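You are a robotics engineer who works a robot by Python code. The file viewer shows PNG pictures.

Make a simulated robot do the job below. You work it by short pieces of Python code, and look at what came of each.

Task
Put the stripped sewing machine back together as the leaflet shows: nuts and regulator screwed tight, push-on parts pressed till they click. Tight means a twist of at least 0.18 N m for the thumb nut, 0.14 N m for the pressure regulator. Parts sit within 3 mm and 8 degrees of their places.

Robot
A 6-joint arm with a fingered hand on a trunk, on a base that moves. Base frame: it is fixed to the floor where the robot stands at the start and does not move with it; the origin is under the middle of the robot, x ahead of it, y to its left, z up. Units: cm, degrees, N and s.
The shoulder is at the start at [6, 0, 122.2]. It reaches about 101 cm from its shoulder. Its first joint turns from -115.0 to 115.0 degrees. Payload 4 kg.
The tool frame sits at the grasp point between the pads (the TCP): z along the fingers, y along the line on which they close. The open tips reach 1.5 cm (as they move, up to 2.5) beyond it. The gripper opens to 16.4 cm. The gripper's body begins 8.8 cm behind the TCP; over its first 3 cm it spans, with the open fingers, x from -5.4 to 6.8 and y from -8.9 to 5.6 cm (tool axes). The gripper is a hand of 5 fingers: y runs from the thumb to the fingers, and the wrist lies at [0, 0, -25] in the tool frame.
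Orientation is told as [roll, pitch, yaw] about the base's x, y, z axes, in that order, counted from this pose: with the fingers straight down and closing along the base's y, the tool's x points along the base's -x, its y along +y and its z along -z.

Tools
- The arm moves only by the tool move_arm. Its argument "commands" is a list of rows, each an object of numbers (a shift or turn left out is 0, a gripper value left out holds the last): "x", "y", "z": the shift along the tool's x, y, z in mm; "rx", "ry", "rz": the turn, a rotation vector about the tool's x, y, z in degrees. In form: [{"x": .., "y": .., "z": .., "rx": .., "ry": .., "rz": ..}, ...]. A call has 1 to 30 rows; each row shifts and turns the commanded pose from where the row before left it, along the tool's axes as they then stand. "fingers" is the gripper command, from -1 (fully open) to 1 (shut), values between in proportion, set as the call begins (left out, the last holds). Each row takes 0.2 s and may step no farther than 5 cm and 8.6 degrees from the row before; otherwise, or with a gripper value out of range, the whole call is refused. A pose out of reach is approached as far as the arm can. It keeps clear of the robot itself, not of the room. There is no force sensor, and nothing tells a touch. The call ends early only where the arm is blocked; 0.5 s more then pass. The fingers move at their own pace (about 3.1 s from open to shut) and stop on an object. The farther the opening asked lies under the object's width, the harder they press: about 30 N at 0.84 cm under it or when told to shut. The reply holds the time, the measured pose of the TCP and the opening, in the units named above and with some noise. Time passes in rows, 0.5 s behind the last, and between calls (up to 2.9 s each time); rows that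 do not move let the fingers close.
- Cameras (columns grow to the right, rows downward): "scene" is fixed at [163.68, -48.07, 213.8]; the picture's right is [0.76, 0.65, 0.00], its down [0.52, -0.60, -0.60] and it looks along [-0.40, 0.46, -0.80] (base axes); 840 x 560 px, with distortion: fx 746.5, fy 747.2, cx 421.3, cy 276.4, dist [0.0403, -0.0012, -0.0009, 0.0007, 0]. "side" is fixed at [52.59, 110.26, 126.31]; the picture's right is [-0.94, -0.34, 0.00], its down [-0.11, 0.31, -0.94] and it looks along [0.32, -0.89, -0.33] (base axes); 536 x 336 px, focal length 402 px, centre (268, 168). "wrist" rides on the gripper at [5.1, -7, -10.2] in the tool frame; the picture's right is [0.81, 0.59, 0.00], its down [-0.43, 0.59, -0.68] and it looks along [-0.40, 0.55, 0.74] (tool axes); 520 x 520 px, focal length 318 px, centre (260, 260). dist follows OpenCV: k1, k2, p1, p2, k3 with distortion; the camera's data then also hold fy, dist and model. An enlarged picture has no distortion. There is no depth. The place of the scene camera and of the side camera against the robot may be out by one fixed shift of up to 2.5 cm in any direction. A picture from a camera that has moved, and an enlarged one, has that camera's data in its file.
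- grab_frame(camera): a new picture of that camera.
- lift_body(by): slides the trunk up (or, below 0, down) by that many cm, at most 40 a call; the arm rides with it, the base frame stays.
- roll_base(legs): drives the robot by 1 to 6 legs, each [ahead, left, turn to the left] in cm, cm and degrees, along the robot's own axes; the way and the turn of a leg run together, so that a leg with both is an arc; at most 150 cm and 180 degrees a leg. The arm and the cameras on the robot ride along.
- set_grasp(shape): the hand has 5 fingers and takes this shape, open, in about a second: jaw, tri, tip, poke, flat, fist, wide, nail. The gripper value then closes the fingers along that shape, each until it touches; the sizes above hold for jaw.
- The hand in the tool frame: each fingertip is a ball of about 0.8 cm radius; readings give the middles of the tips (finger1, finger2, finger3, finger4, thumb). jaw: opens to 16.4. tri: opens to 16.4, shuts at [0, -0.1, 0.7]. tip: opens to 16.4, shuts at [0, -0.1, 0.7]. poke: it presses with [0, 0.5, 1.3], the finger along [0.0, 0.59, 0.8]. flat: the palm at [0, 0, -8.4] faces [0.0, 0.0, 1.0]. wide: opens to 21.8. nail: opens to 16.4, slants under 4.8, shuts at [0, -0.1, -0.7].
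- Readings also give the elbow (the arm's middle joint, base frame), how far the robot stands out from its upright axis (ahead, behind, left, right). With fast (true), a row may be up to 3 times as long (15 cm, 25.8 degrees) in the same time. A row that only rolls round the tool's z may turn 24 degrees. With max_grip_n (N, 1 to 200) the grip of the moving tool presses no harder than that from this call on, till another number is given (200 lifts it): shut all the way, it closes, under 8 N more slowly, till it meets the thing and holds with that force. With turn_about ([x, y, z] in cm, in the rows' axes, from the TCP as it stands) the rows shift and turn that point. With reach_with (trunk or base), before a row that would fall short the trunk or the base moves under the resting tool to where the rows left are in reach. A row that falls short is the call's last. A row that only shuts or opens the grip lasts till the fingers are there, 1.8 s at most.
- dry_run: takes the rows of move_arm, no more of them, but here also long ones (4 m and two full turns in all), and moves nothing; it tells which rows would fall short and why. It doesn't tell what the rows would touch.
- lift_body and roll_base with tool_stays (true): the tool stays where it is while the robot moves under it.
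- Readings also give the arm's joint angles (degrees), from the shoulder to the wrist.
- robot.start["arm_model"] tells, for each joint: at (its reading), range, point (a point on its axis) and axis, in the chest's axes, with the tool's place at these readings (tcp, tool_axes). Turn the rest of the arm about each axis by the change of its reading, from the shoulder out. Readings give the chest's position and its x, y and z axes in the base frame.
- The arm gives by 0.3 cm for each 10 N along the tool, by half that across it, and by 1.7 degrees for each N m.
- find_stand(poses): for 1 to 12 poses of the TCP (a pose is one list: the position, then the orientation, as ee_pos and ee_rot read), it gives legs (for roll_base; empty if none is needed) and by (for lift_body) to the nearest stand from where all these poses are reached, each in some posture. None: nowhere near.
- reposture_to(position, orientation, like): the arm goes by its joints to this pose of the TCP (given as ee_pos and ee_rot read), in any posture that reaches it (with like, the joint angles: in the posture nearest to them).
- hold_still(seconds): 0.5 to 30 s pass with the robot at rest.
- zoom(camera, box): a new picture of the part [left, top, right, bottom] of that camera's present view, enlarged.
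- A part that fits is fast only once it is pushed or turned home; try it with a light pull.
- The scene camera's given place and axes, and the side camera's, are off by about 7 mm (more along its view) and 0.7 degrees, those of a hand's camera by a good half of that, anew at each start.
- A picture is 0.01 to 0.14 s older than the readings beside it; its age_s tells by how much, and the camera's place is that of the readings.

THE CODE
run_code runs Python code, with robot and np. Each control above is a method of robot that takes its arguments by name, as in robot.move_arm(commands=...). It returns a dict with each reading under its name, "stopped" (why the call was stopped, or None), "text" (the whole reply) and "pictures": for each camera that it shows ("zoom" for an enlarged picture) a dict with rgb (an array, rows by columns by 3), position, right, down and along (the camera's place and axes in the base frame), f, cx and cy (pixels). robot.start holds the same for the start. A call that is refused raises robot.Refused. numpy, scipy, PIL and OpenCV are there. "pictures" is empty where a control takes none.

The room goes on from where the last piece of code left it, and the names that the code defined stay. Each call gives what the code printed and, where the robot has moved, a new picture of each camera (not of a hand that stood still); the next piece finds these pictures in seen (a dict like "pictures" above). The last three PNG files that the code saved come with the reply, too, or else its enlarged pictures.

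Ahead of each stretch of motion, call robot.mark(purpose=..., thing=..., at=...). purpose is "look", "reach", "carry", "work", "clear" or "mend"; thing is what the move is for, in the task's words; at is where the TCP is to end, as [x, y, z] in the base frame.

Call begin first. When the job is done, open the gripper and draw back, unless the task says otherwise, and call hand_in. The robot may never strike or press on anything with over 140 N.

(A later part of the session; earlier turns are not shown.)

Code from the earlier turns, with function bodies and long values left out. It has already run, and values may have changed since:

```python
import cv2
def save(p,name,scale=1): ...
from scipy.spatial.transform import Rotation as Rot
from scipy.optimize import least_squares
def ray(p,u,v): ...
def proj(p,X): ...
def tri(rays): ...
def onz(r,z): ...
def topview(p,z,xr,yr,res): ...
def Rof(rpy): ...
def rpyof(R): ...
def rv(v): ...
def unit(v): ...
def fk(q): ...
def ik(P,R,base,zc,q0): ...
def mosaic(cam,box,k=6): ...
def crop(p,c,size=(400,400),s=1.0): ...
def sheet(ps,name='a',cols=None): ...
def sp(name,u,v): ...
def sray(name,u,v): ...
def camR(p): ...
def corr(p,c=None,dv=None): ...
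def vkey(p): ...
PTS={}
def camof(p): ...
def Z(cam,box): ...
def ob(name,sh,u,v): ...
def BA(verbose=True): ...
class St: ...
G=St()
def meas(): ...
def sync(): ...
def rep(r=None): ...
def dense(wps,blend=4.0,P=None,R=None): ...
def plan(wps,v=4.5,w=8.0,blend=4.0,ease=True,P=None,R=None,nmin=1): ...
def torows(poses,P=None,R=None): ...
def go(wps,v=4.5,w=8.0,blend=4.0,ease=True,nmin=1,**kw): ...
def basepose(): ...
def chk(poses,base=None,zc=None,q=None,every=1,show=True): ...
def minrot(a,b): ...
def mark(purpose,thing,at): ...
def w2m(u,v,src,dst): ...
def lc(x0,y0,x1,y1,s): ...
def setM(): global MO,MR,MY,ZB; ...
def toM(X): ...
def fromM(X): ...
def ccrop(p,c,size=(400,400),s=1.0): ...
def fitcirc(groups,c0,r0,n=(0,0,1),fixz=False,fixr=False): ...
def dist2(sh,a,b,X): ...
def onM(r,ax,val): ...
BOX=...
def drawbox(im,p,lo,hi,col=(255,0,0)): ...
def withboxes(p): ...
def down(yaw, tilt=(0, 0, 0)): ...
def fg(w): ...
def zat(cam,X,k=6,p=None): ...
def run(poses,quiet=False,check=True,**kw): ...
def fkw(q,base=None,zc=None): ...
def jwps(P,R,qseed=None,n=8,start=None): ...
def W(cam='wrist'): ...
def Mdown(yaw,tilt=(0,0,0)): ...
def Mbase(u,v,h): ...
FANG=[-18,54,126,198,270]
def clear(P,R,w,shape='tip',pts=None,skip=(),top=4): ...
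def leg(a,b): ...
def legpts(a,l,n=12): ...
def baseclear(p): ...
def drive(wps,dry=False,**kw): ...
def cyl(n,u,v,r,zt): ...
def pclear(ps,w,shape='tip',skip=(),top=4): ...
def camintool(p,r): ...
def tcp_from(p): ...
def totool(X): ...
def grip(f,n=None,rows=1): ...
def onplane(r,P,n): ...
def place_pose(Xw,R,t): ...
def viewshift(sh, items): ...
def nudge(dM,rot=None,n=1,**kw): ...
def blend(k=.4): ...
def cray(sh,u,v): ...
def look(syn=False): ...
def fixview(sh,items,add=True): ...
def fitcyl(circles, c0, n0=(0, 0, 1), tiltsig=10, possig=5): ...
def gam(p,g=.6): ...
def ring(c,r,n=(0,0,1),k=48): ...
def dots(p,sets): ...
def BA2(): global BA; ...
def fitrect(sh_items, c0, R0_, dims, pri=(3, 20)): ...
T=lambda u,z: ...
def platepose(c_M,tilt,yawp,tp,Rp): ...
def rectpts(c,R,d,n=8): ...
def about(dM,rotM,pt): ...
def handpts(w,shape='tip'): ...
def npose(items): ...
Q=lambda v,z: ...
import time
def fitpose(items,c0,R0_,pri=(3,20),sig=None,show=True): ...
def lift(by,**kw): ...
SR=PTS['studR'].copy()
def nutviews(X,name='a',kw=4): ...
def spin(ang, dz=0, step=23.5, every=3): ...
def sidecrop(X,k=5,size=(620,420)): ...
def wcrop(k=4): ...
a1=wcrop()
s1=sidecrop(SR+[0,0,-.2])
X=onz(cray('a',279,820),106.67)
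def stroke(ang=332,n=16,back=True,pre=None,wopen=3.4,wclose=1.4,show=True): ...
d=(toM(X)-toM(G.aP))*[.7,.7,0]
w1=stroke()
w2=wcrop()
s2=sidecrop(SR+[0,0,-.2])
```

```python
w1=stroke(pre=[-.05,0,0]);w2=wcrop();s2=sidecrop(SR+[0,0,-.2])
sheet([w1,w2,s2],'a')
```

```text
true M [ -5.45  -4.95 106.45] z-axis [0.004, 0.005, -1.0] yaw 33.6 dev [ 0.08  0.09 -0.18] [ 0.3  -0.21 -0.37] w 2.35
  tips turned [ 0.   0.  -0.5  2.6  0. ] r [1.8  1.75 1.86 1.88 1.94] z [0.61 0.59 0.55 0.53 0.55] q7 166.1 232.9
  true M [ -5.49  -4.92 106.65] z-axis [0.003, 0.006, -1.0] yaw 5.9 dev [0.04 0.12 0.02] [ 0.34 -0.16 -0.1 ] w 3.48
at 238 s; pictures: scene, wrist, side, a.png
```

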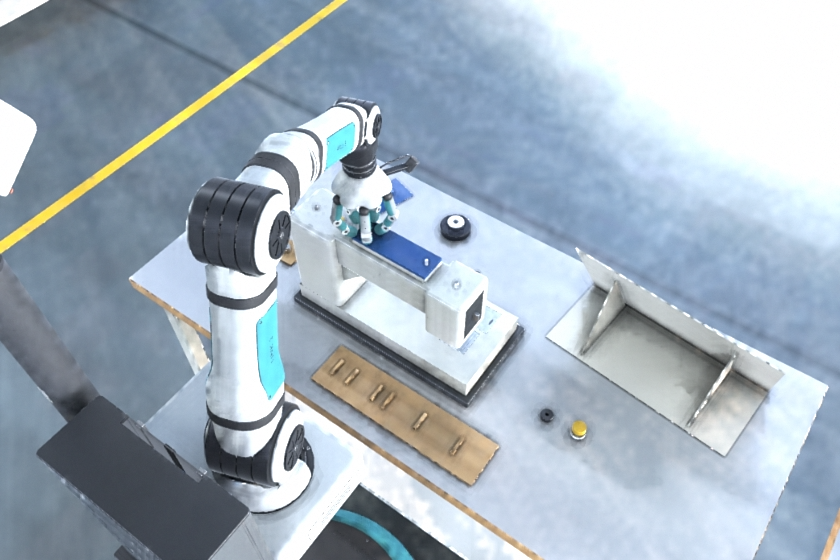

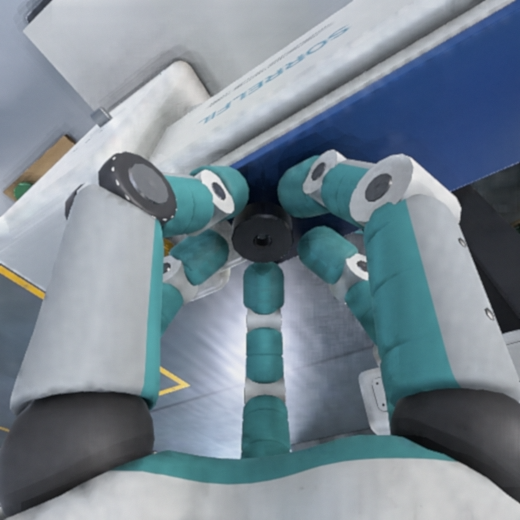

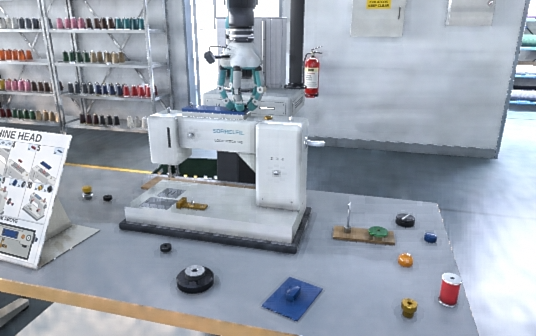

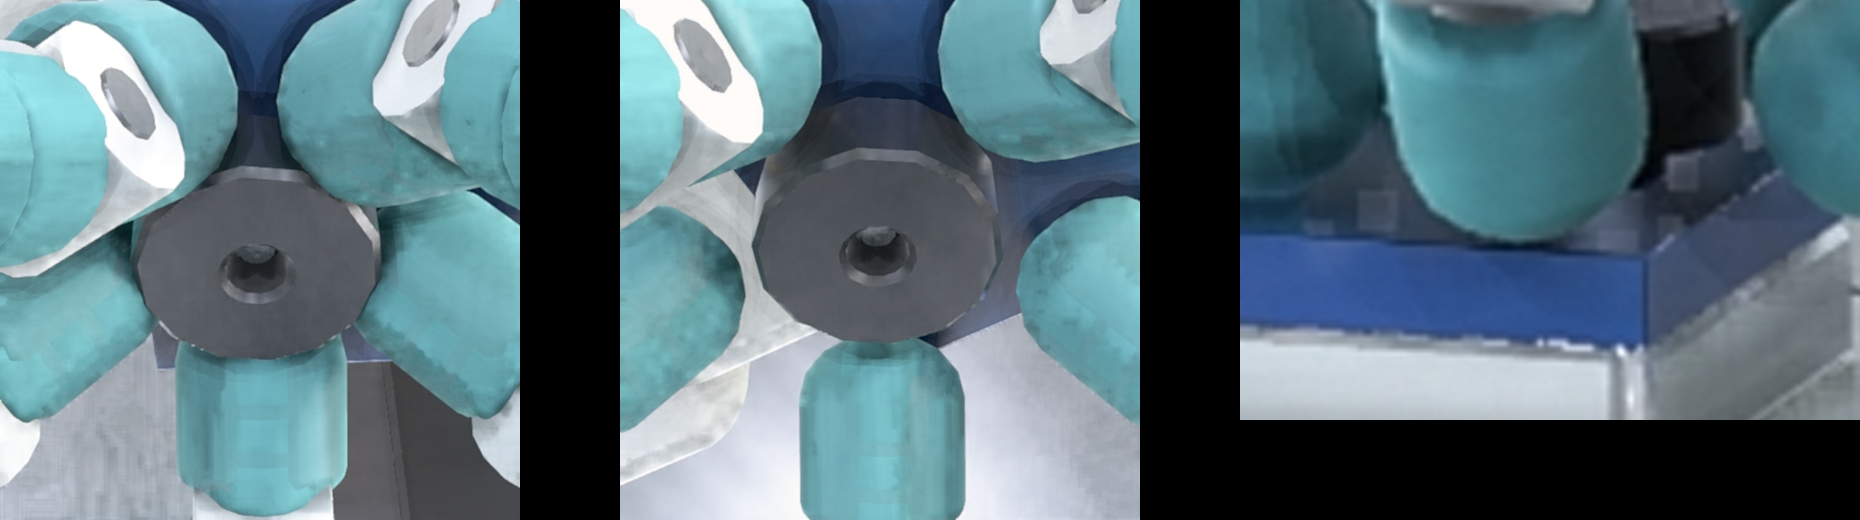

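```python
from scipy.ndimage import map_coordinates,gaussian_filter
from scipy.optimize import minimize
def rectify(p,z,P=None,R=None,half=1.8,n=300):
    P=G.aP if P is None else P;R=G.aR if R is None else R
    g=np.linspace(-half,half,n);xx,yy=np.meshgrid(g,g)
    X=np.c_[xx.ravel(),yy.ravel(),np.full(n*n,z)]@R.T+P
    uv=proj(corr(p),X).astype(np.float32)
    return cv2.remap(p['rgb'],uv[:,0].reshape(n,n),uv[:,1].reshape(n,n),cv2.INTER_CUBIC)
def facet(p,z=0.2,N=12,r0=1.24,show=False):
    im=rectify(p,z);n=im.shape[0];s=(n-1)/3.6;f=np.log(im.astype(float)+25)
    gx=gaussian_filter(f,(1.3,1.3,0),order=(0,1,0));gy=gaussian_filter(f,(1.3,1.3,0),order=(1,0,0))
    t=np.linspace(.08,.92,9)
    def pts(x):
        a=np.radians(x[3]+np.arange(N+1)*360/N);V=np.c_[np.cos(a),np.sin(a)]*x[2]+x[:2]
        Q=(V[:-1,None]*(1-t)[None,:,None]+V[1:,None]*t[None,:,None]).reshape(-1,2);am=np.repeat((a[:-1]+a[1:])/2,len(t));return Q,am
    def sc(x):
        Q,am=pts(x);c=[(Q[:,1]+1.8)*s,(Q[:,0]+1.8)*s]
        g=np.stack([map_coordinates(gx[...,k],c,order=1)*np.cos(am)+map_coordinates(gy[...,k],c,order=1)*np.sin(am) for k in range(3)],1)
        return -np.mean(np.sqrt(np.linalg.norm(g.reshape(N,len(t),3).mean(1),axis=1)))
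    best=[]
    for ph in np.arange(0,360/N,5.):
        cand=sorted(((sc(np.array([a,b,r,ph])),a,b,r) for a in np.arange(-.3,.31,.05) for b in np.arange(-.3,.31,.05) for r in(r0-.03,r0+.01)))[0]
        x0=np.array([*cand[1:],ph]);o=minimize(sc,x0,method='Nelder-Mead',options=dict(initial_simplex=np.vstack([x0,x0+np.diag([.02,.02,.02,2.5])]),xatol=2e-3,fatol=1e-5));best.append((o.fun,o.x))
    best.sort(key=lambda b:b[0]);x=best[0][1]
    im=im.copy();a=np.radians(x[3]+np.arange(N)*360/N)
    for v in np.c_[np.cos(a),np.sin(a)]*x[2]+x[:2]: cv2.circle(im,tuple(np.int32((v+1.8)*s*16)),24,(255,0,0),-1,cv2.LINE_AA,4)
    return x[3]%(360/N),x[:3].round(2),dict(p,rgb=im),[(round(-b[0],3),round(b[1][3]%(360/N),1)) for b in best]
t=time.time();o=facet(w2);print(o[0],o[1],o[3],time.time()-t);o1=facet(w1,z=.1);print(o1[0],o1[1],o1[3])
sheet([crop(o[2],(150,150),(600,600),2),crop(o1[2],(150,150),(600,600),2)],'c')
```

```text
8.26631769573276 [ 0.1  -0.19  1.35] [(np.float64(0.311), np.float64(8.3)), (np.float64(0.276), np.float64(15.1)), (np.float64(0.276), np.float64(15.1)), (np.float64(0.276), np.float64(15.1)), (np.float64(0.274), np.float64(15.9)), (np.float64(0.229), np.float64(8.7))] 1.5033118724822998
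19.673875185208423 [ 0.02 -0.1   1.27] [(np.float64(0.275), np.float64(19.7)), (np.float64(0.275), np.float64(19.7)), (np.float64(0.275), np.float64(19.7)), (np.float64(0.25), np.float64(10.1)), (np.float64(0.25), np.float64(10.1)), (np.float64(0.237), np.float64(3.1))]
at 238 s; pictures: c.png
```

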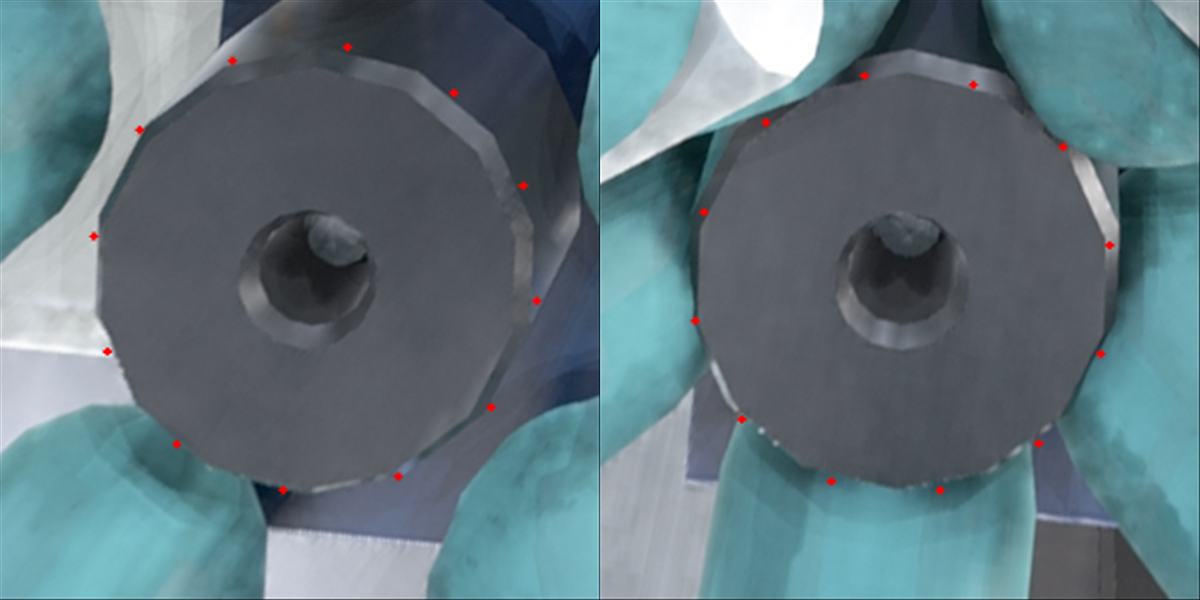

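```python
os_=[]
for N in(14,15,16):
    o=facet(w2,N=N);print(N,o[0],o[1],o[3][:2]);os_.append(crop(o[2],(150,150),(600,600),2))
sheet(os_,'c')
```

```text
14 12.408333693544062 [ 0.03 -0.14  1.29] [(np.float64(0.273), np.float64(12.4)), (np.float64(0.273), np.float64(12.1))]
15 12.915980023748343 [ 0.03 -0.14  1.29] [(np.float64(0.276), np.float64(12.9)), (np.float64(0.273), np.float64(17.2))]
16 14.613468824730333 [ 0.03 -0.14  1.29] [(np.float64(0.278), np.float64(14.6)), (np.float64(0.278), np.float64(15.0))]
at 238 s; pictures: c.png
```

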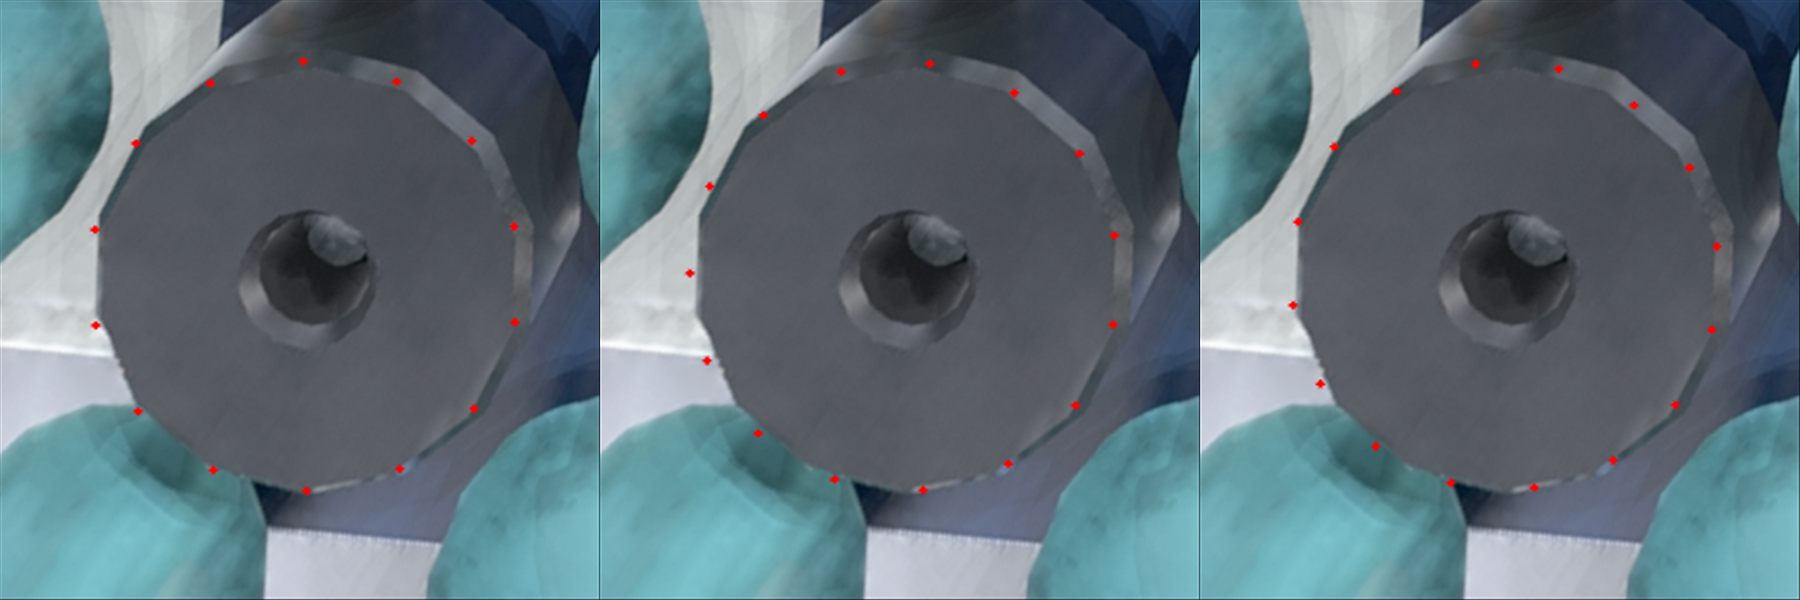

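```python
def facet(p,z=0.2,N=14,r0=1.27,band=.1,half=1.8):
    im=rectify(p,z,half=half,n=360);n=im.shape[0];s=(n-1)/(2*half);f=np.log(im.astype(float)+25)
    gx=gaussian_filter(f,(2.2,2.2,0),order=(0,1,0));gy=gaussian_filter(f,(2.2,2.2,0),order=(1,0,0))
    a=np.radians(np.arange(0,360,3))
    def sc(x):
        c=[(x[1]+x[2]*np.sin(a)+half)*s,(x[0]+x[2]*np.cos(a)+half)*s]
        g=np.stack([map_coordinates(gx[...,k],c,order=1)*np.cos(a)+map_coordinates(gy[...,k],c,order=1)*np.sin(a) for k in range(3)],1);return -np.mean(np.sqrt(np.linalg.norm(g,axis=1)))
    x=min((np.array([u,v,r]) for u in np.arange(-.3,.31,.04) for v in np.arange(-.3,.31,.04) for r in(r0-.03,r0+.02)),key=sc)
    Jxx,Jyy,Jxy=[gaussian_filter(v.sum(2),2) for v in(gx*gx,gy*gy,gx*gy)]
    th=.5*np.arctan2(2*Jxy,Jxx-Jyy);mag=np.hypot(2*Jxy,Jxx-Jyy)**.25
    g=np.linspace(-half,half,n);xx,yy=np.meshgrid(g-x[0],g-x[1]);rr=np.hypot(xx,yy);an=np.arctan2(yy,xx)
    m=(np.abs(rr-x[2])<band)&(np.abs(np.sin(th-an))<np.sin(np.radians(200/N)))
    S=(mag*np.exp(1j*N*th))[m].sum()/mag[m].sum();ph=(np.degrees(np.angle(S))/N+180/N)%(360/N)
    im=im.copy();b=np.radians(ph+np.arange(N)*360/N)
    for v in np.c_[np.cos(b),np.sin(b)]*x[2]+x[:2]: cv2.circle(im,tuple(np.int32((v+half)*s*16)),24,(255,0,0),-1,cv2.LINE_AA,4)
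    return round(ph,1),round(abs(S),2),x.round(2),dict(p,rgb=im)
o=facet(w2);print(o[:3])
def tighten(total,step=39,n=25,wclose=1.2,z=0.2,N=14,r0=1.27,close=True,stop=2,extra=0):
    if close: run([(G.P,G.R)]*2,quiet=True,fingers=fg(wclose),max_grip_n=n,check=False)
    look();ims=[];o=facet(wcrop(),z,N,r0);ims.append(o[3]);ph=o[0];print('start',o[:3],G.r['fingertips']);done=0;hits=0
    while done+step<=total+1e-6:
        run(spin(step),quiet=True);done+=step;G.w=W();G.aP,G.aR=tcp_from(G.w);G.s=np.zeros(3)
        o=facet(wcrop(),z,N,r0);ims.append(o[3]);d=(o[0]-ph+180/N)%(360/N)-180/N;ph=o[0];t=np.array(G.r['fingertips'])
        print(done,'phase',o[:3],'slip %.1f'%d,'tip ang',((np.degrees(np.arctan2(t[:,1],t[:,0]))-FANG+180)%360-180).round(0),'r',np.hypot(t[:,0],t[:,1]).round(2),'z',t[:,2],'lag %.2f'%np.degrees(Rot.from_matrix(G.aR.T@G.R).as_rotvec()[2]))
        hits=hits+1 if abs(d)>5 else 0
        if hits>=stop: break
    sheet(ims,'c',5);return done
print(FANG)
```

```text
(np.float64(14.8), np.float64(0.48), array([ 0.06, -0.18,  1.29]))
[-18, 54, 126, 198, 270]
at 238 s; pictures: none, as the robot has not moved
```

```python
nudge([0,0,-.06]) if False else None
G.P0=G.P.copy()
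run([(G.P+[0,0,-.06],G.R)]*2,quiet=True,fingers=fg(1.2),max_grip_n=25,check=False)
d=tighten(330,close=False)
sheet([sidecrop(SR+[0,0,-.2])],'a')
```

```text
true M [ -5.51  -4.88 106.48] z-axis [0.004, 0.005, -1.0] yaw 5.8 dev [ 0.02  0.16 -0.09] [ 0.3  -0.2  -0.16] w 2.4
start (np.float64(12.6), np.float64(0.12), array([-0.02,  0.02,  1.29])) [[1.65, -0.57, 0.63], [1.05, 1.43, 0.61], [-0.94, 1.49, 0.58], [-1.77, -0.61, 0.59], [0.03, -1.8, 0.71]]
39 phase (np.float64(13.8), np.float64(0.17), array([-0.06, -0.02,  1.29])) slip 1.2 tip ang [-1. -2.  1.  1. -1.] r [1.75 1.77 1.69 1.87 1.98] z [0.63 0.55 0.57 0.59 0.56] lag -0.65
78 phase (np.float64(14.9), np.float64(0.18), array([-0.06, -0.02,  1.29])) slip 1.1 tip ang [-1.  3.  1.  1. -1.] r [1.75 1.73 1.69 1.87 1.98] z [0.63 0.61 0.57 0.59 0.56] lag -0.58
117 phase (np.float64(16.0), np.float64(0.19), array([-0.1 , -0.02,  1.29])) slip 1.1 tip ang [ 3.  3.  3. -1. -0.] r [1.8  1.73 1.74 1.95 1.82] z [0.46 0.61 0.69 0.61 0.64] lag -0.50
156 phase (np.float64(13.3), np.float64(0.14), array([-0.1 ,  0.02,  1.29])) slip -2.7 tip ang [-3. -2.  3. -1. -1.] r [1.79 1.79 1.74 1.95 1.78] z [0.54 0.58 0.69 0.61 0.53] lag -0.56
195 phase (np.float64(6.0), np.float64(0.27), array([-0.02,  0.1 ,  1.24])) slip -7.3 tip ang [-6. -6. -3. -5. -1.] r [1.87 1.81 1.83 1.86 1.78] z [0.62 0.57 0.63 0.55 0.53] lag -0.29
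234 phase (np.float64(17.2), np.float64(0.22), array([-0.06,  0.06,  1.24])) slip 11.2 tip ang [-16. -13. -14. -14.  -1.] r [1.86 1.81 1.83 1.79 1.78] z [0.5  0.58 0.62 0.46 0.53] lag 0.31
at 244 s; pictures: scene, wrist, side, c.png, a.png
```

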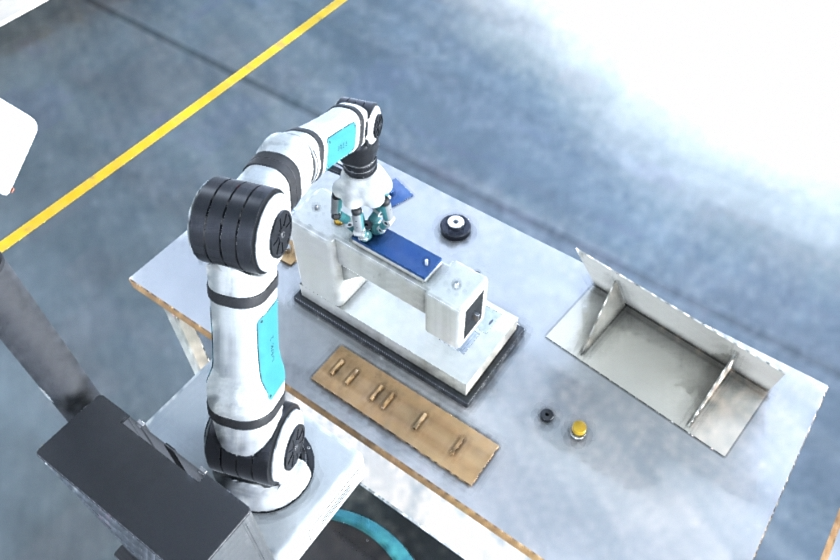

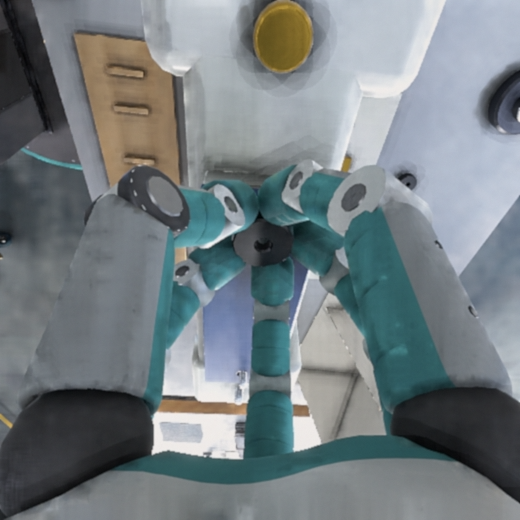

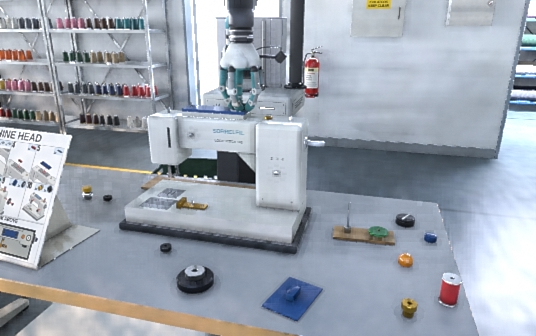

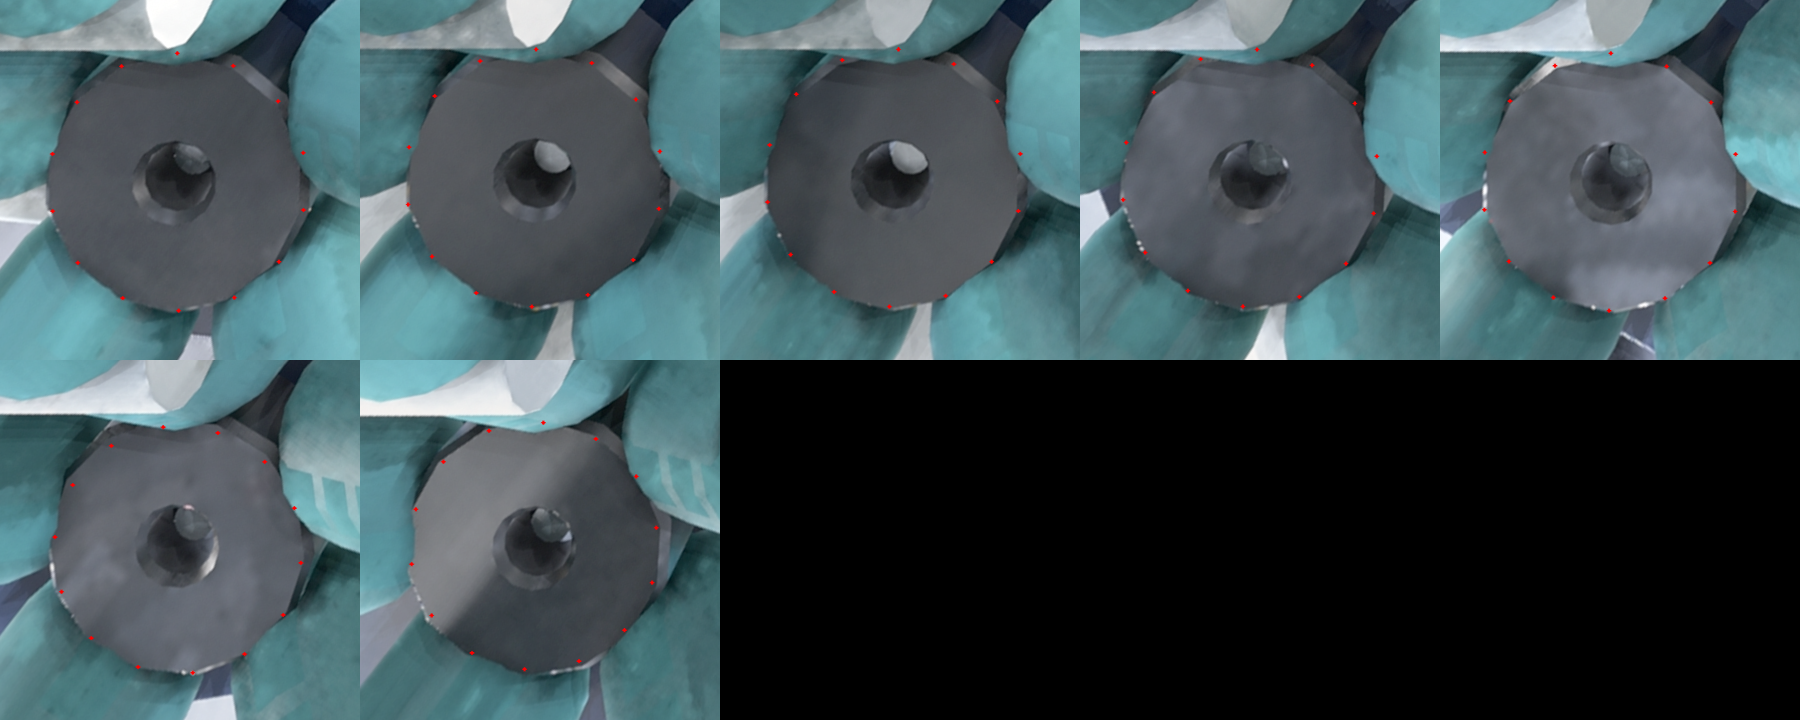

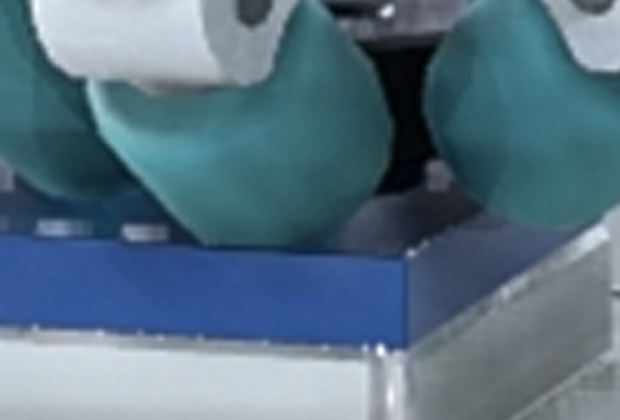

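```python
def camrot(p0,p1):
    g0=cv2.cvtColor(p0['rgb'],cv2.COLOR_RGB2GRAY);g1=cv2.cvtColor(p1['rgb'],cv2.COLOR_RGB2GRAY)
    m=np.zeros_like(g0);m[:140]=255;m[:420,:25]=255;m[:330,495:]=255;m[300:430,190:235]=255;m[300:430,300:335]=255
    pts=cv2.goodFeaturesToTrack(g0,200,.01,6,mask=m);p2,st,er=cv2.calcOpticalFlowPyrLK(g0,g1,pts,None,winSize=(17,17));k=st.ravel()>0
    a,b=pts[k,0],p2[k,0]
    def d(p,uv): 
        v=np.c_[(uv[:,0]-260)/318,(uv[:,1]-260)/318,np.ones(len(uv))]@np.array([[.81,.59,0],[-.43,.59,-.68],[-.40,.55,.74]]);return v/np.linalg.norm(v,axis=1)[:,None]
    A,B=d(p0,a),d(p1,b);return a,b,A,B
def twist(p0,p1,P,R):
    # hand motion between two wrist pictures, using known depths from the box model
    a,b,A,B=camrot(p0,p1);c=np.array([5.1,-7,-10.2]);X=[]
    for v in A:
        o=toM(P+R@c);dd=(R@v)@MR;t=(0-o[2])/dd[2] if dd[2]<-.2 else 300
        for k,(lo,hi) in BOX.items():
            with np.errstate(all='ignore'): t1=(np.array(lo)-o)/dd;t2=(np.array(hi)-o)/dd
            tn=np.minimum(t1,t2).max();tf=np.maximum(t1,t2).min()
            if 0<tn<tf: t=min(t,tn)
        X.append(c+v*t)
    X=np.array(X)
    def f(x):
        Y=(X-x[:3])@rv(x[3:])-c;return np.r_[((Y/np.linalg.norm(Y,axis=1)[:,None]-B)*318).ravel(),x[:3]*.3]
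    s=least_squares(f,np.zeros(6),loss='cauchy',f_scale=.3);print('  hand moved',s.x[:3].round(2),'turned',s.x[3:].round(2),'n',len(X),'med res %.2f'%np.median(np.abs(s.fun)));return s.x
def lagavg(n=8):
    v=[]
    for i in range(n):
        w=W();P,R=tcp_from(w);v.append(np.degrees(Rot.from_matrix(R.T@G.R).as_rotvec()[2]))
    return round(np.mean(v),2),round(np.std(v),2)
p0=W();print(lagavg(),G.r['joint angles'])
mark('clear','thumb nut',G.P)
grip(fg(4.4),rows=1);p1=W();print(lagavg(),G.r['joint angles'])
twist(p0,p1,G.aP,G.aR);look();print(facet(wcrop())[:3])
```

```text
(np.float64(0.31), np.float64(0.0)) [-19.3, 11.2, 0.0, 106.5, -0.1, 62.1, 67.3]
  w 4.45 [[2.8, -1.0, 0.64], [1.8, 2.41, 0.66], [-1.75, 2.5, 0.6], [-2.79, -0.92, 0.63], [-0.01, -3.03, 0.61]] None 246.2
(np.float64(-0.01), np.float64(0.0)) [-19.3, 11.2, 0.0, 106.3, -0.1, 62.4, 67.6]
  hand moved [-0.06 -0.03 -0.19] turned [ 0.06 -0.05  0.25] n 115 med res 0.39
  true M [ -5.55  -5.   106.57] z-axis [0.002, -0.001, -1.0] yaw 132.0 dev [-0.02  0.04 -0.  ] [-0.04 -0.13 -0.01] w 4.45
(np.float64(15.2), np.float64(0.37), array([ 0.1 , -0.02,  1.24]))
at 246 s; pictures: scene, wrist, side, 662_zoom.png
```

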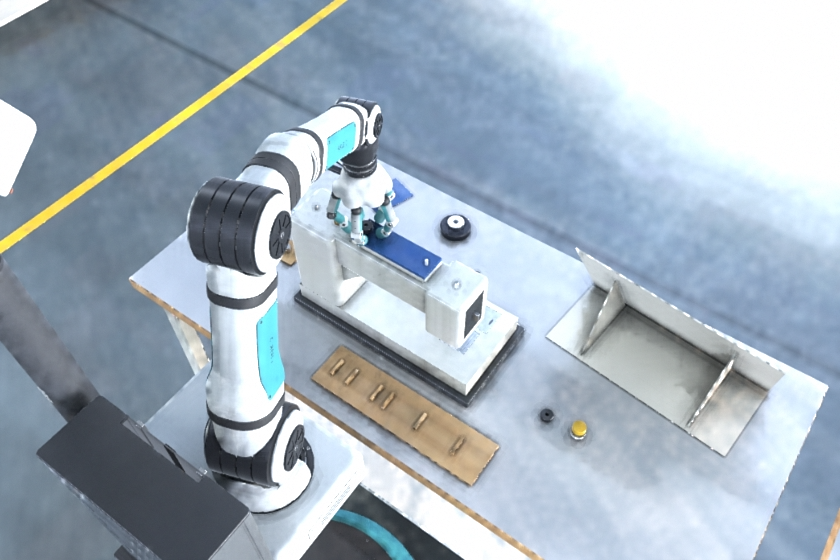

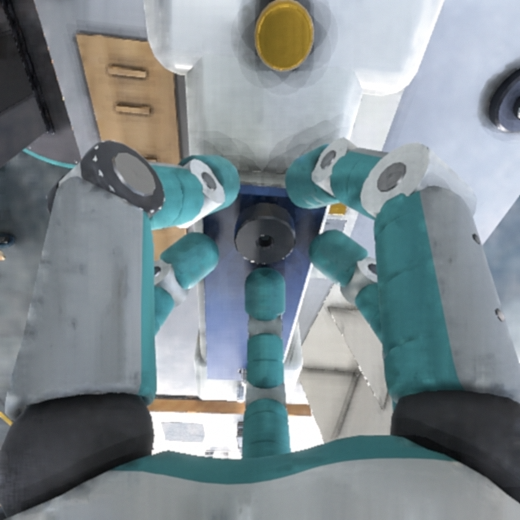

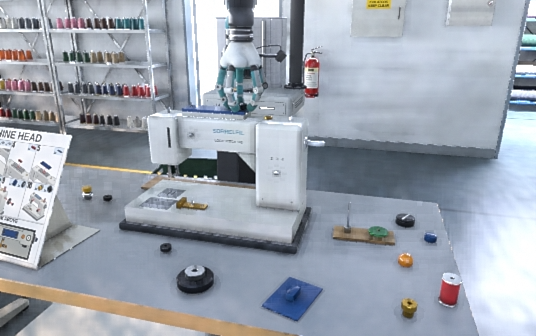

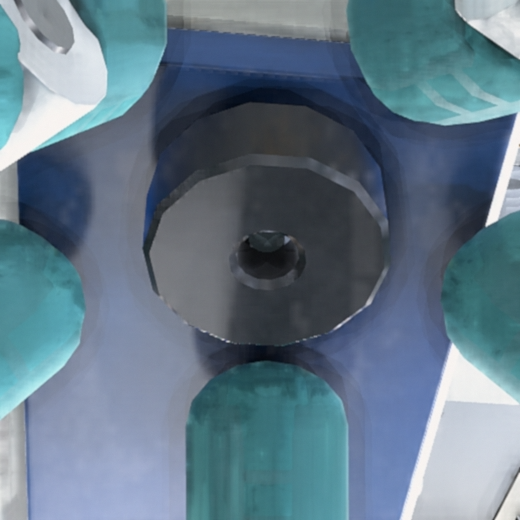

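```python
mark('work','thumb nut',G.P)
run([(G.P+[0,0,-.04],G.R)]*2,quiet=True,fingers=fg(1.0),max_grip_n=35,check=False)
d=tighten(96,step=16,close=False,stop=9);p0=W()
```

```text
true M [ -5.73  -4.86 106.35] z-axis [0.002, 0.002, -1.0] yaw 131.9 dev [-0.2   0.18 -0.18] [ 0.11 -0.09 -0.06] w 2.54
start (np.float64(15.7), np.float64(0.23), array([-0.02,  0.14,  1.29])) [[1.76, -0.63, 0.44], [1.1, 1.44, 0.57], [-1.1, 1.4, 0.53], [-1.66, -0.64, 0.51], [0.02, -1.78, 0.52]]
16 phase (np.float64(24.5), np.float64(0.12), array([0.06, 0.18, 1.29])) slip 8.8 tip ang [-10. -11. -14. -13.  -1.] r [1.96 1.88 1.75 1.58 1.7 ] z [0.51 0.59 0.4  0.52 0.49] lag 0.12
32 phase (np.float64(12.7), np.float64(0.12), array([-0.02,  0.26,  1.29])) slip -11.8 tip ang [-24. -18. -21. -21.   1.] r [1.82 1.93 1.8  1.69 1.76] z [0.38 0.5  0.44 0.38 0.44] lag 0.45
48 phase (np.float64(12.5), np.float64(0.15), array([-0.02,  0.26,  1.29])) slip -0.2 tip ang [-15. -17. -20.  14.   1.] r [1.73 1.89 1.83 1.67 1.76] z [0.46 0.59 0.48 0.38 0.44] lag 0.99
64 phase (np.float64(19.9), np.float64(0.31), array([-0.18, -0.1 ,  1.24])) slip 7.4 tip ang [ 57.  27. -17.  48.   1.] r [1.58 1.59 1.76 2.03 1.89] z [-0.13  0.29  0.53  0.18  0.49] lag 0.29
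80 phase (np.float64(0.5), np.float64(0.18), array([-0.22, -0.14,  1.24])) slip 6.3 tip ang [ 50.  13. -26.  46.   1.] r [1.59 1.59 1.74 2.   1.89] z [-0.04  0.39  0.44  0.28  0.49] lag 0.60
96 phase (np.float64(19.9), np.float64(0.05), array([-0.3 ,  0.02,  1.29])) slip -6.3 tip ang [ 41.  10. -28.  43.   0.] r [1.34 1.45 1.71 1.94 1.81] z [0.07 0.27 0.35 0.24 0.39] lag 0.26
at 252 s; pictures: scene, wrist, side, c.png
```

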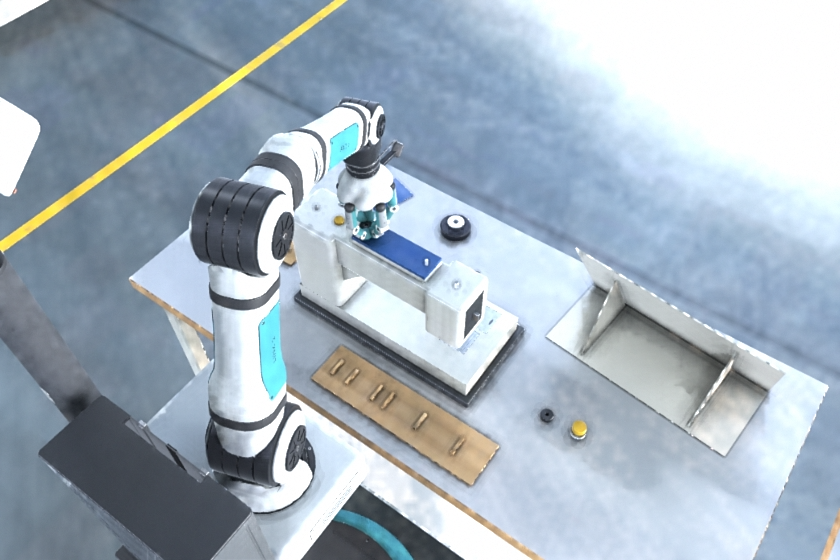

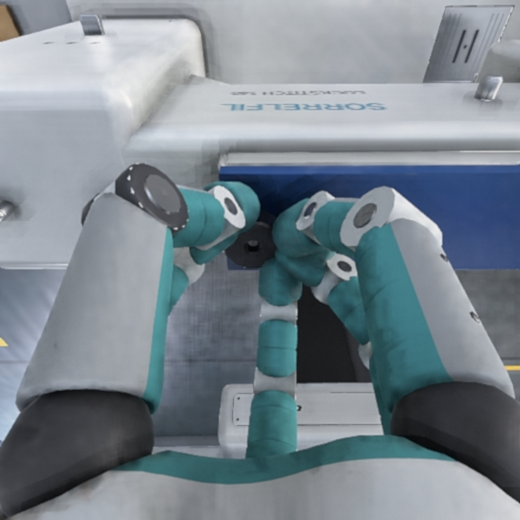

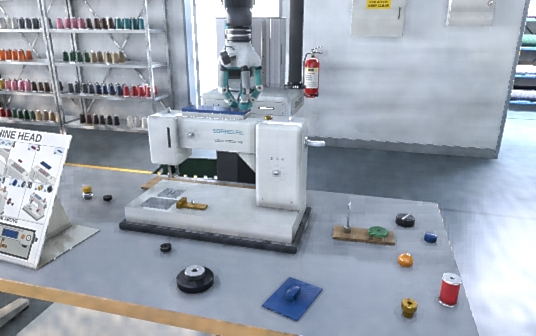

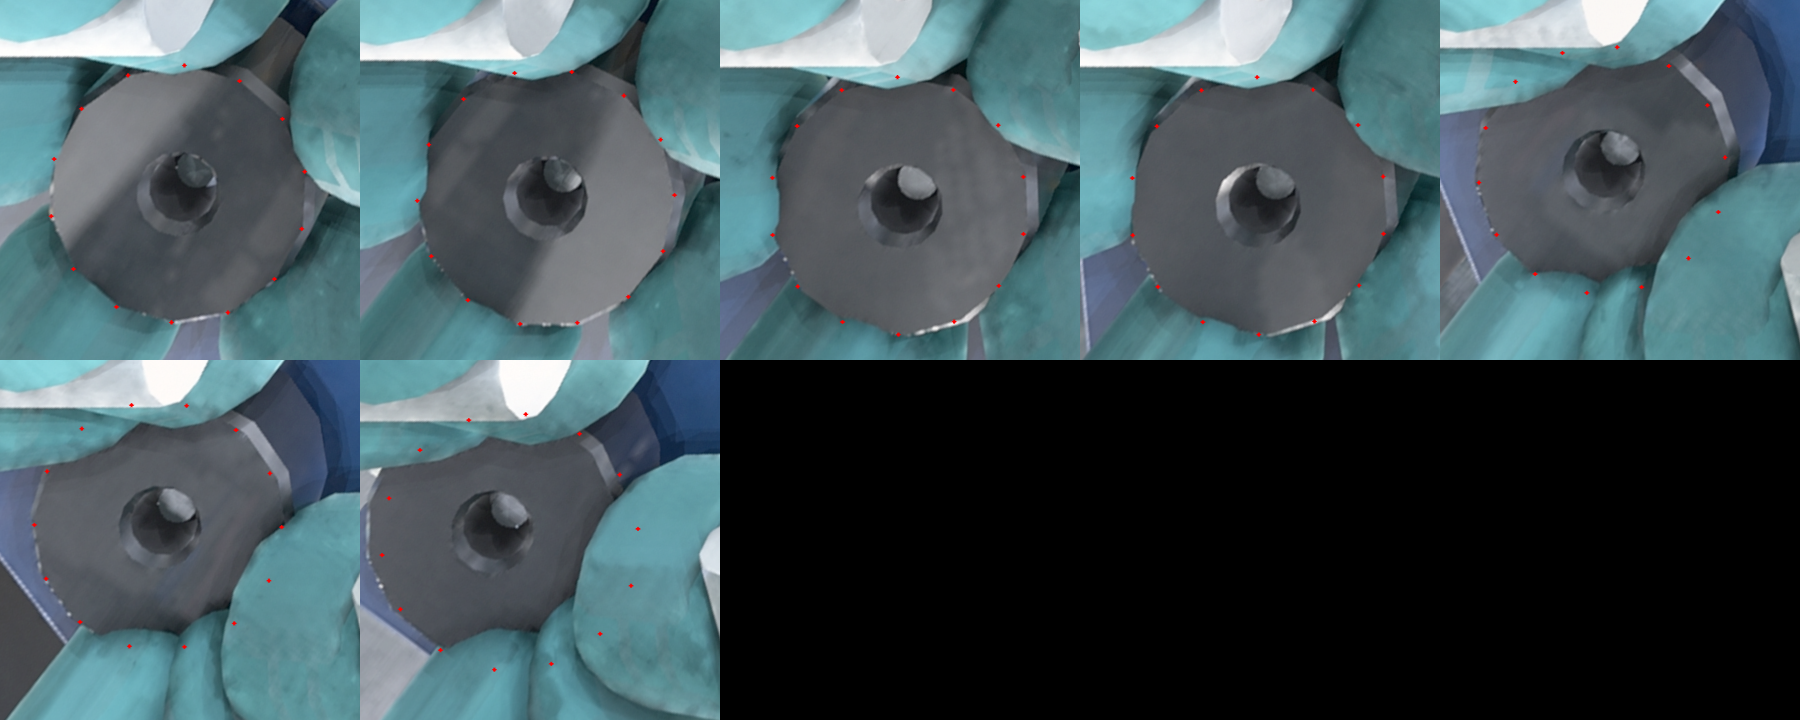

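```python
mark('clear','thumb nut',G.P+[0,0,4])
grip(fg(4.6),rows=1)
BOX['nut1']=([-6.9,-6.1,104.7],[-4.25,-3.5,106.4]);BOX.pop('studR');BOX.pop('nutA')
NA=PTS['nutAT'].copy();Pn=np.r_[NA[:2],76.52];Rn=Mdown(235.7)
ps=plan([(G.P+[0,0,5],G.R,2),(fromM([12,-5,113]),Mdown(100),5),(fromM([33,-4,110]),Mdown(170),8),(Pn+[0,0,9],Rn,3),(Pn+[0,0,2.6],Rn)],v=4.8,w=17)
pclear(ps+[(Pn,Rn)],4.6,'jaw',top=6,skip=('table',))
mark('reach','thumb nut',Pn);run(ps,fast=True);look()
sheet([G.w,zat('wrist',NA,4,G.w),sidecrop(SR,4)],'c')
```

```text
w 4.66 [[3.03, -0.91, 0.74], [1.96, 2.44, 0.57], [-1.81, 2.65, 0.56], [-2.89, -0.95, 0.72], [0.02, -3.08, 0.56]] None 253.4
18 rows, ikerr 0.00 q end [ 30.  49.   0.  99.  -0.  32. -85.] min [-19.   4.   0.  99.  -0.  32. -85.] max [ 30.  49.   0. 106.  -0.  70. 164.] [(0.8, 'tens', 'f4', 17), (0.8, 'tens', 'thumb', 17), (1.49, 'nut1', 'thumb', 0), (1.51, 'nut1', 'f1', 0), (1.75, 'nut1', 'f4', 0), (1.8, 'nut1', 'f2', 0)]
t 257.9 pos [136.82  21.44  79.21] rot [0.3, -0.1, 60.6] w 4.75 err [-0.06  0.01  0.09] [ 0.23  0.21 -0.3 ] q [30.1, 44.8, 0.0, 100.8, 0.6, 34.2, -85.9] stop None
  true M [37.45 -3.99 79.1 ] z-axis [-0.004, 0.003, -1.0] yaw -124.6 dev [ 0.01 -0.19 -0.02] [ 0.19  0.21 -0.26] w 4.75
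at 258 s; pictures: scene, wrist, side, c.png
```

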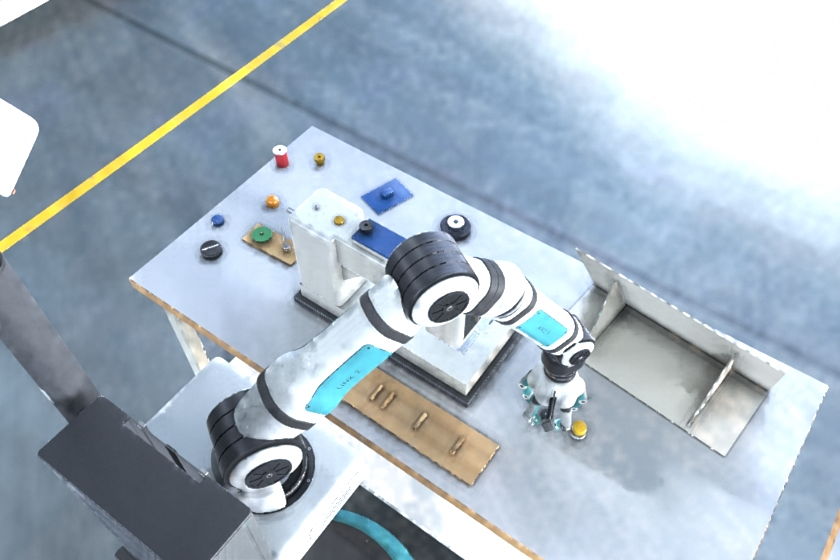

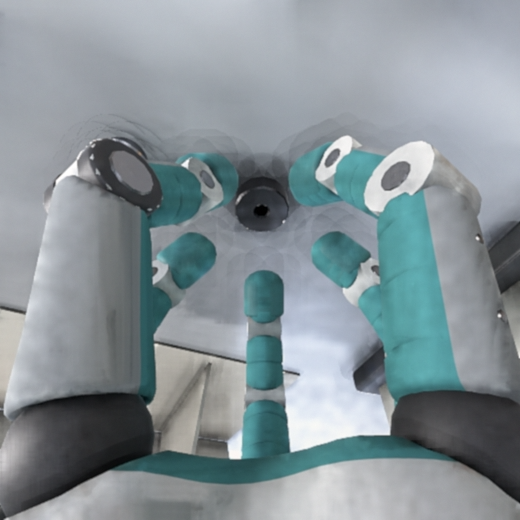

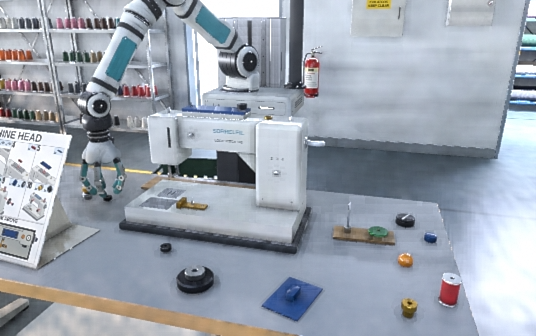

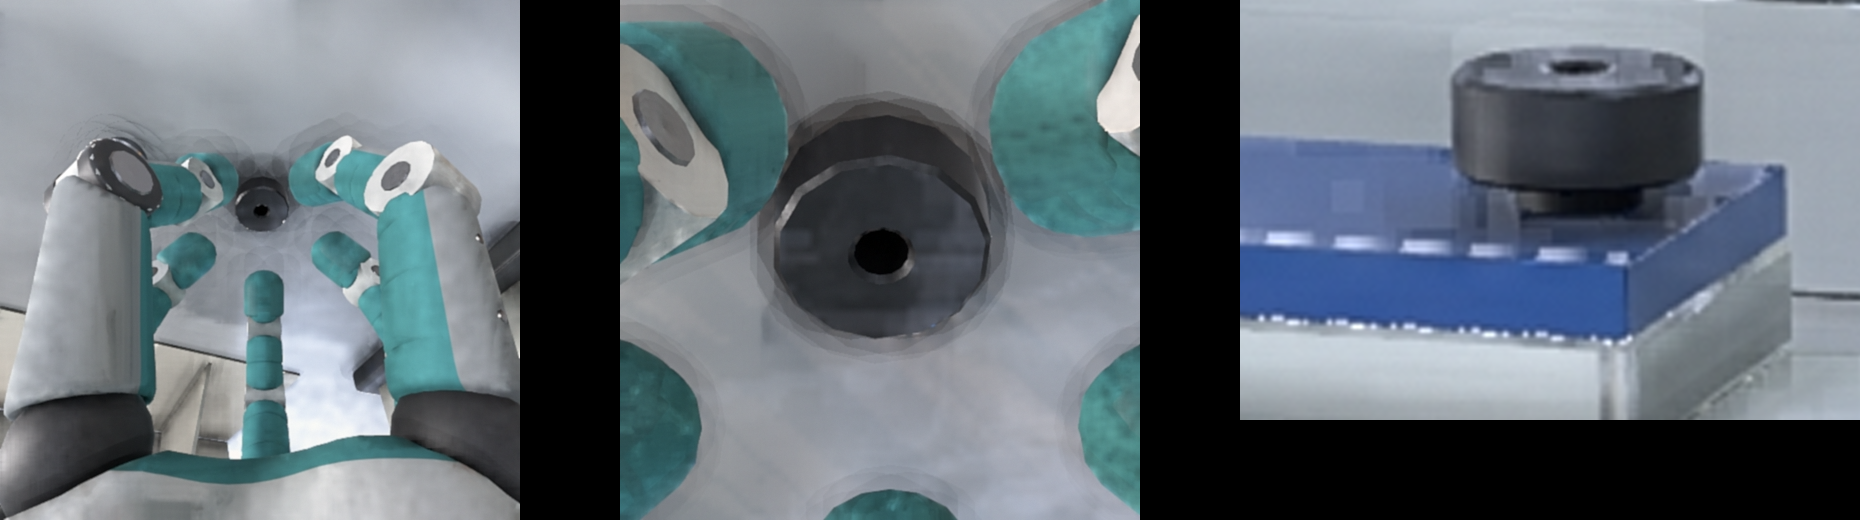

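```python
X=onz(cray('c',882,253),76.31);print(toM(X),toM(NA),toM(X)-toM(G.aP))
blend(1);Pn=np.r_[X[:2],76.5]
go([(Pn+[0,0,1.4],Rn,.8),(Pn,Rn)],v=1.5,quiet=True)
grip(fg(1.6),12,rows=3);look();w0=wcrop()
SL=PTS['studL'].copy();Ph=np.r_[SL[:2],108.1];Rh=Mdown(349)
ps=plan([(G.P+[0,0,6],Rn,2.5),(fromM([31,-4.5,108]),Mdown(285),7),(fromM([18,-4.8,112]),Mdown(320),4),(Ph+MR@[1,0,2.6],Rh,2),(Ph,Rh)],v=4.3,w=8.4)
assert pclear(ps,2.3,'jaw',top=4,skip=('table','studL'))>.5
mark('carry','thumb nut',Ph);run(ps);look();print(G.r['fingertips'])
nutviews(SL+[0,0,.4])
```

```text
[37.45 -3.91 76.31] [37.44 -3.8  76.3 ] [ 0.    0.08 -2.79]
  w 2.27 [[1.76, -0.54, 0.61], [1.29, 1.59, 0.57], [-1.16, 1.45, 0.64], [-1.74, -0.52, 0.66], [-0.02, -1.84, 0.68]] None 260.7
  true M [37.44 -3.86 76.49] z-axis [0.003, -0.005, -1.0] yaw -124.6 dev [-0.01  0.05 -0.01] [-0.3  -0.19 -0.28] w 2.27
17 rows, ikerr 0.00 q end [  -3.    7.    0.  110.   -0.   63. -166.] min [  -3.    5.    0.  101.   -0.   34. -166.] max [ 30.  45.   0. 110.  -0.  68. -85.] [(1.64, 'tray', 'f2', 16), (1.64, 'tray', 'f3', 16), (1.64, 'tray', 'f4', 16), (1.64, 'tray', 'thumb', 16)]
t 265.1 pos [107.75  17.88 107.82] rot [0.4, 0.2, 174.3] w 2.27 err [-0.33  0.1  -0.28] [-0.42 -0.16  0.1 ] q [-2.9, 7.2, 0.0, 109.5, -0.1, 63.5, -166.0] stop None
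  true M [  8.34  -4.52 107.79] z-axis [0.002, -0.005, -1.0] yaw -10.9 dev [-0.09  0.3  -0.31] [-0.28 -0.14  0.08] w 2.27
[[1.64, -0.49, 0.61], [1.29, 1.59, 0.57], [-1.16, 1.45, 0.64], [-1.74, -0.52, 0.66], [0.02, -1.73, 0.62]]
at 265 s; pictures: scene, wrist, side, a.png
```

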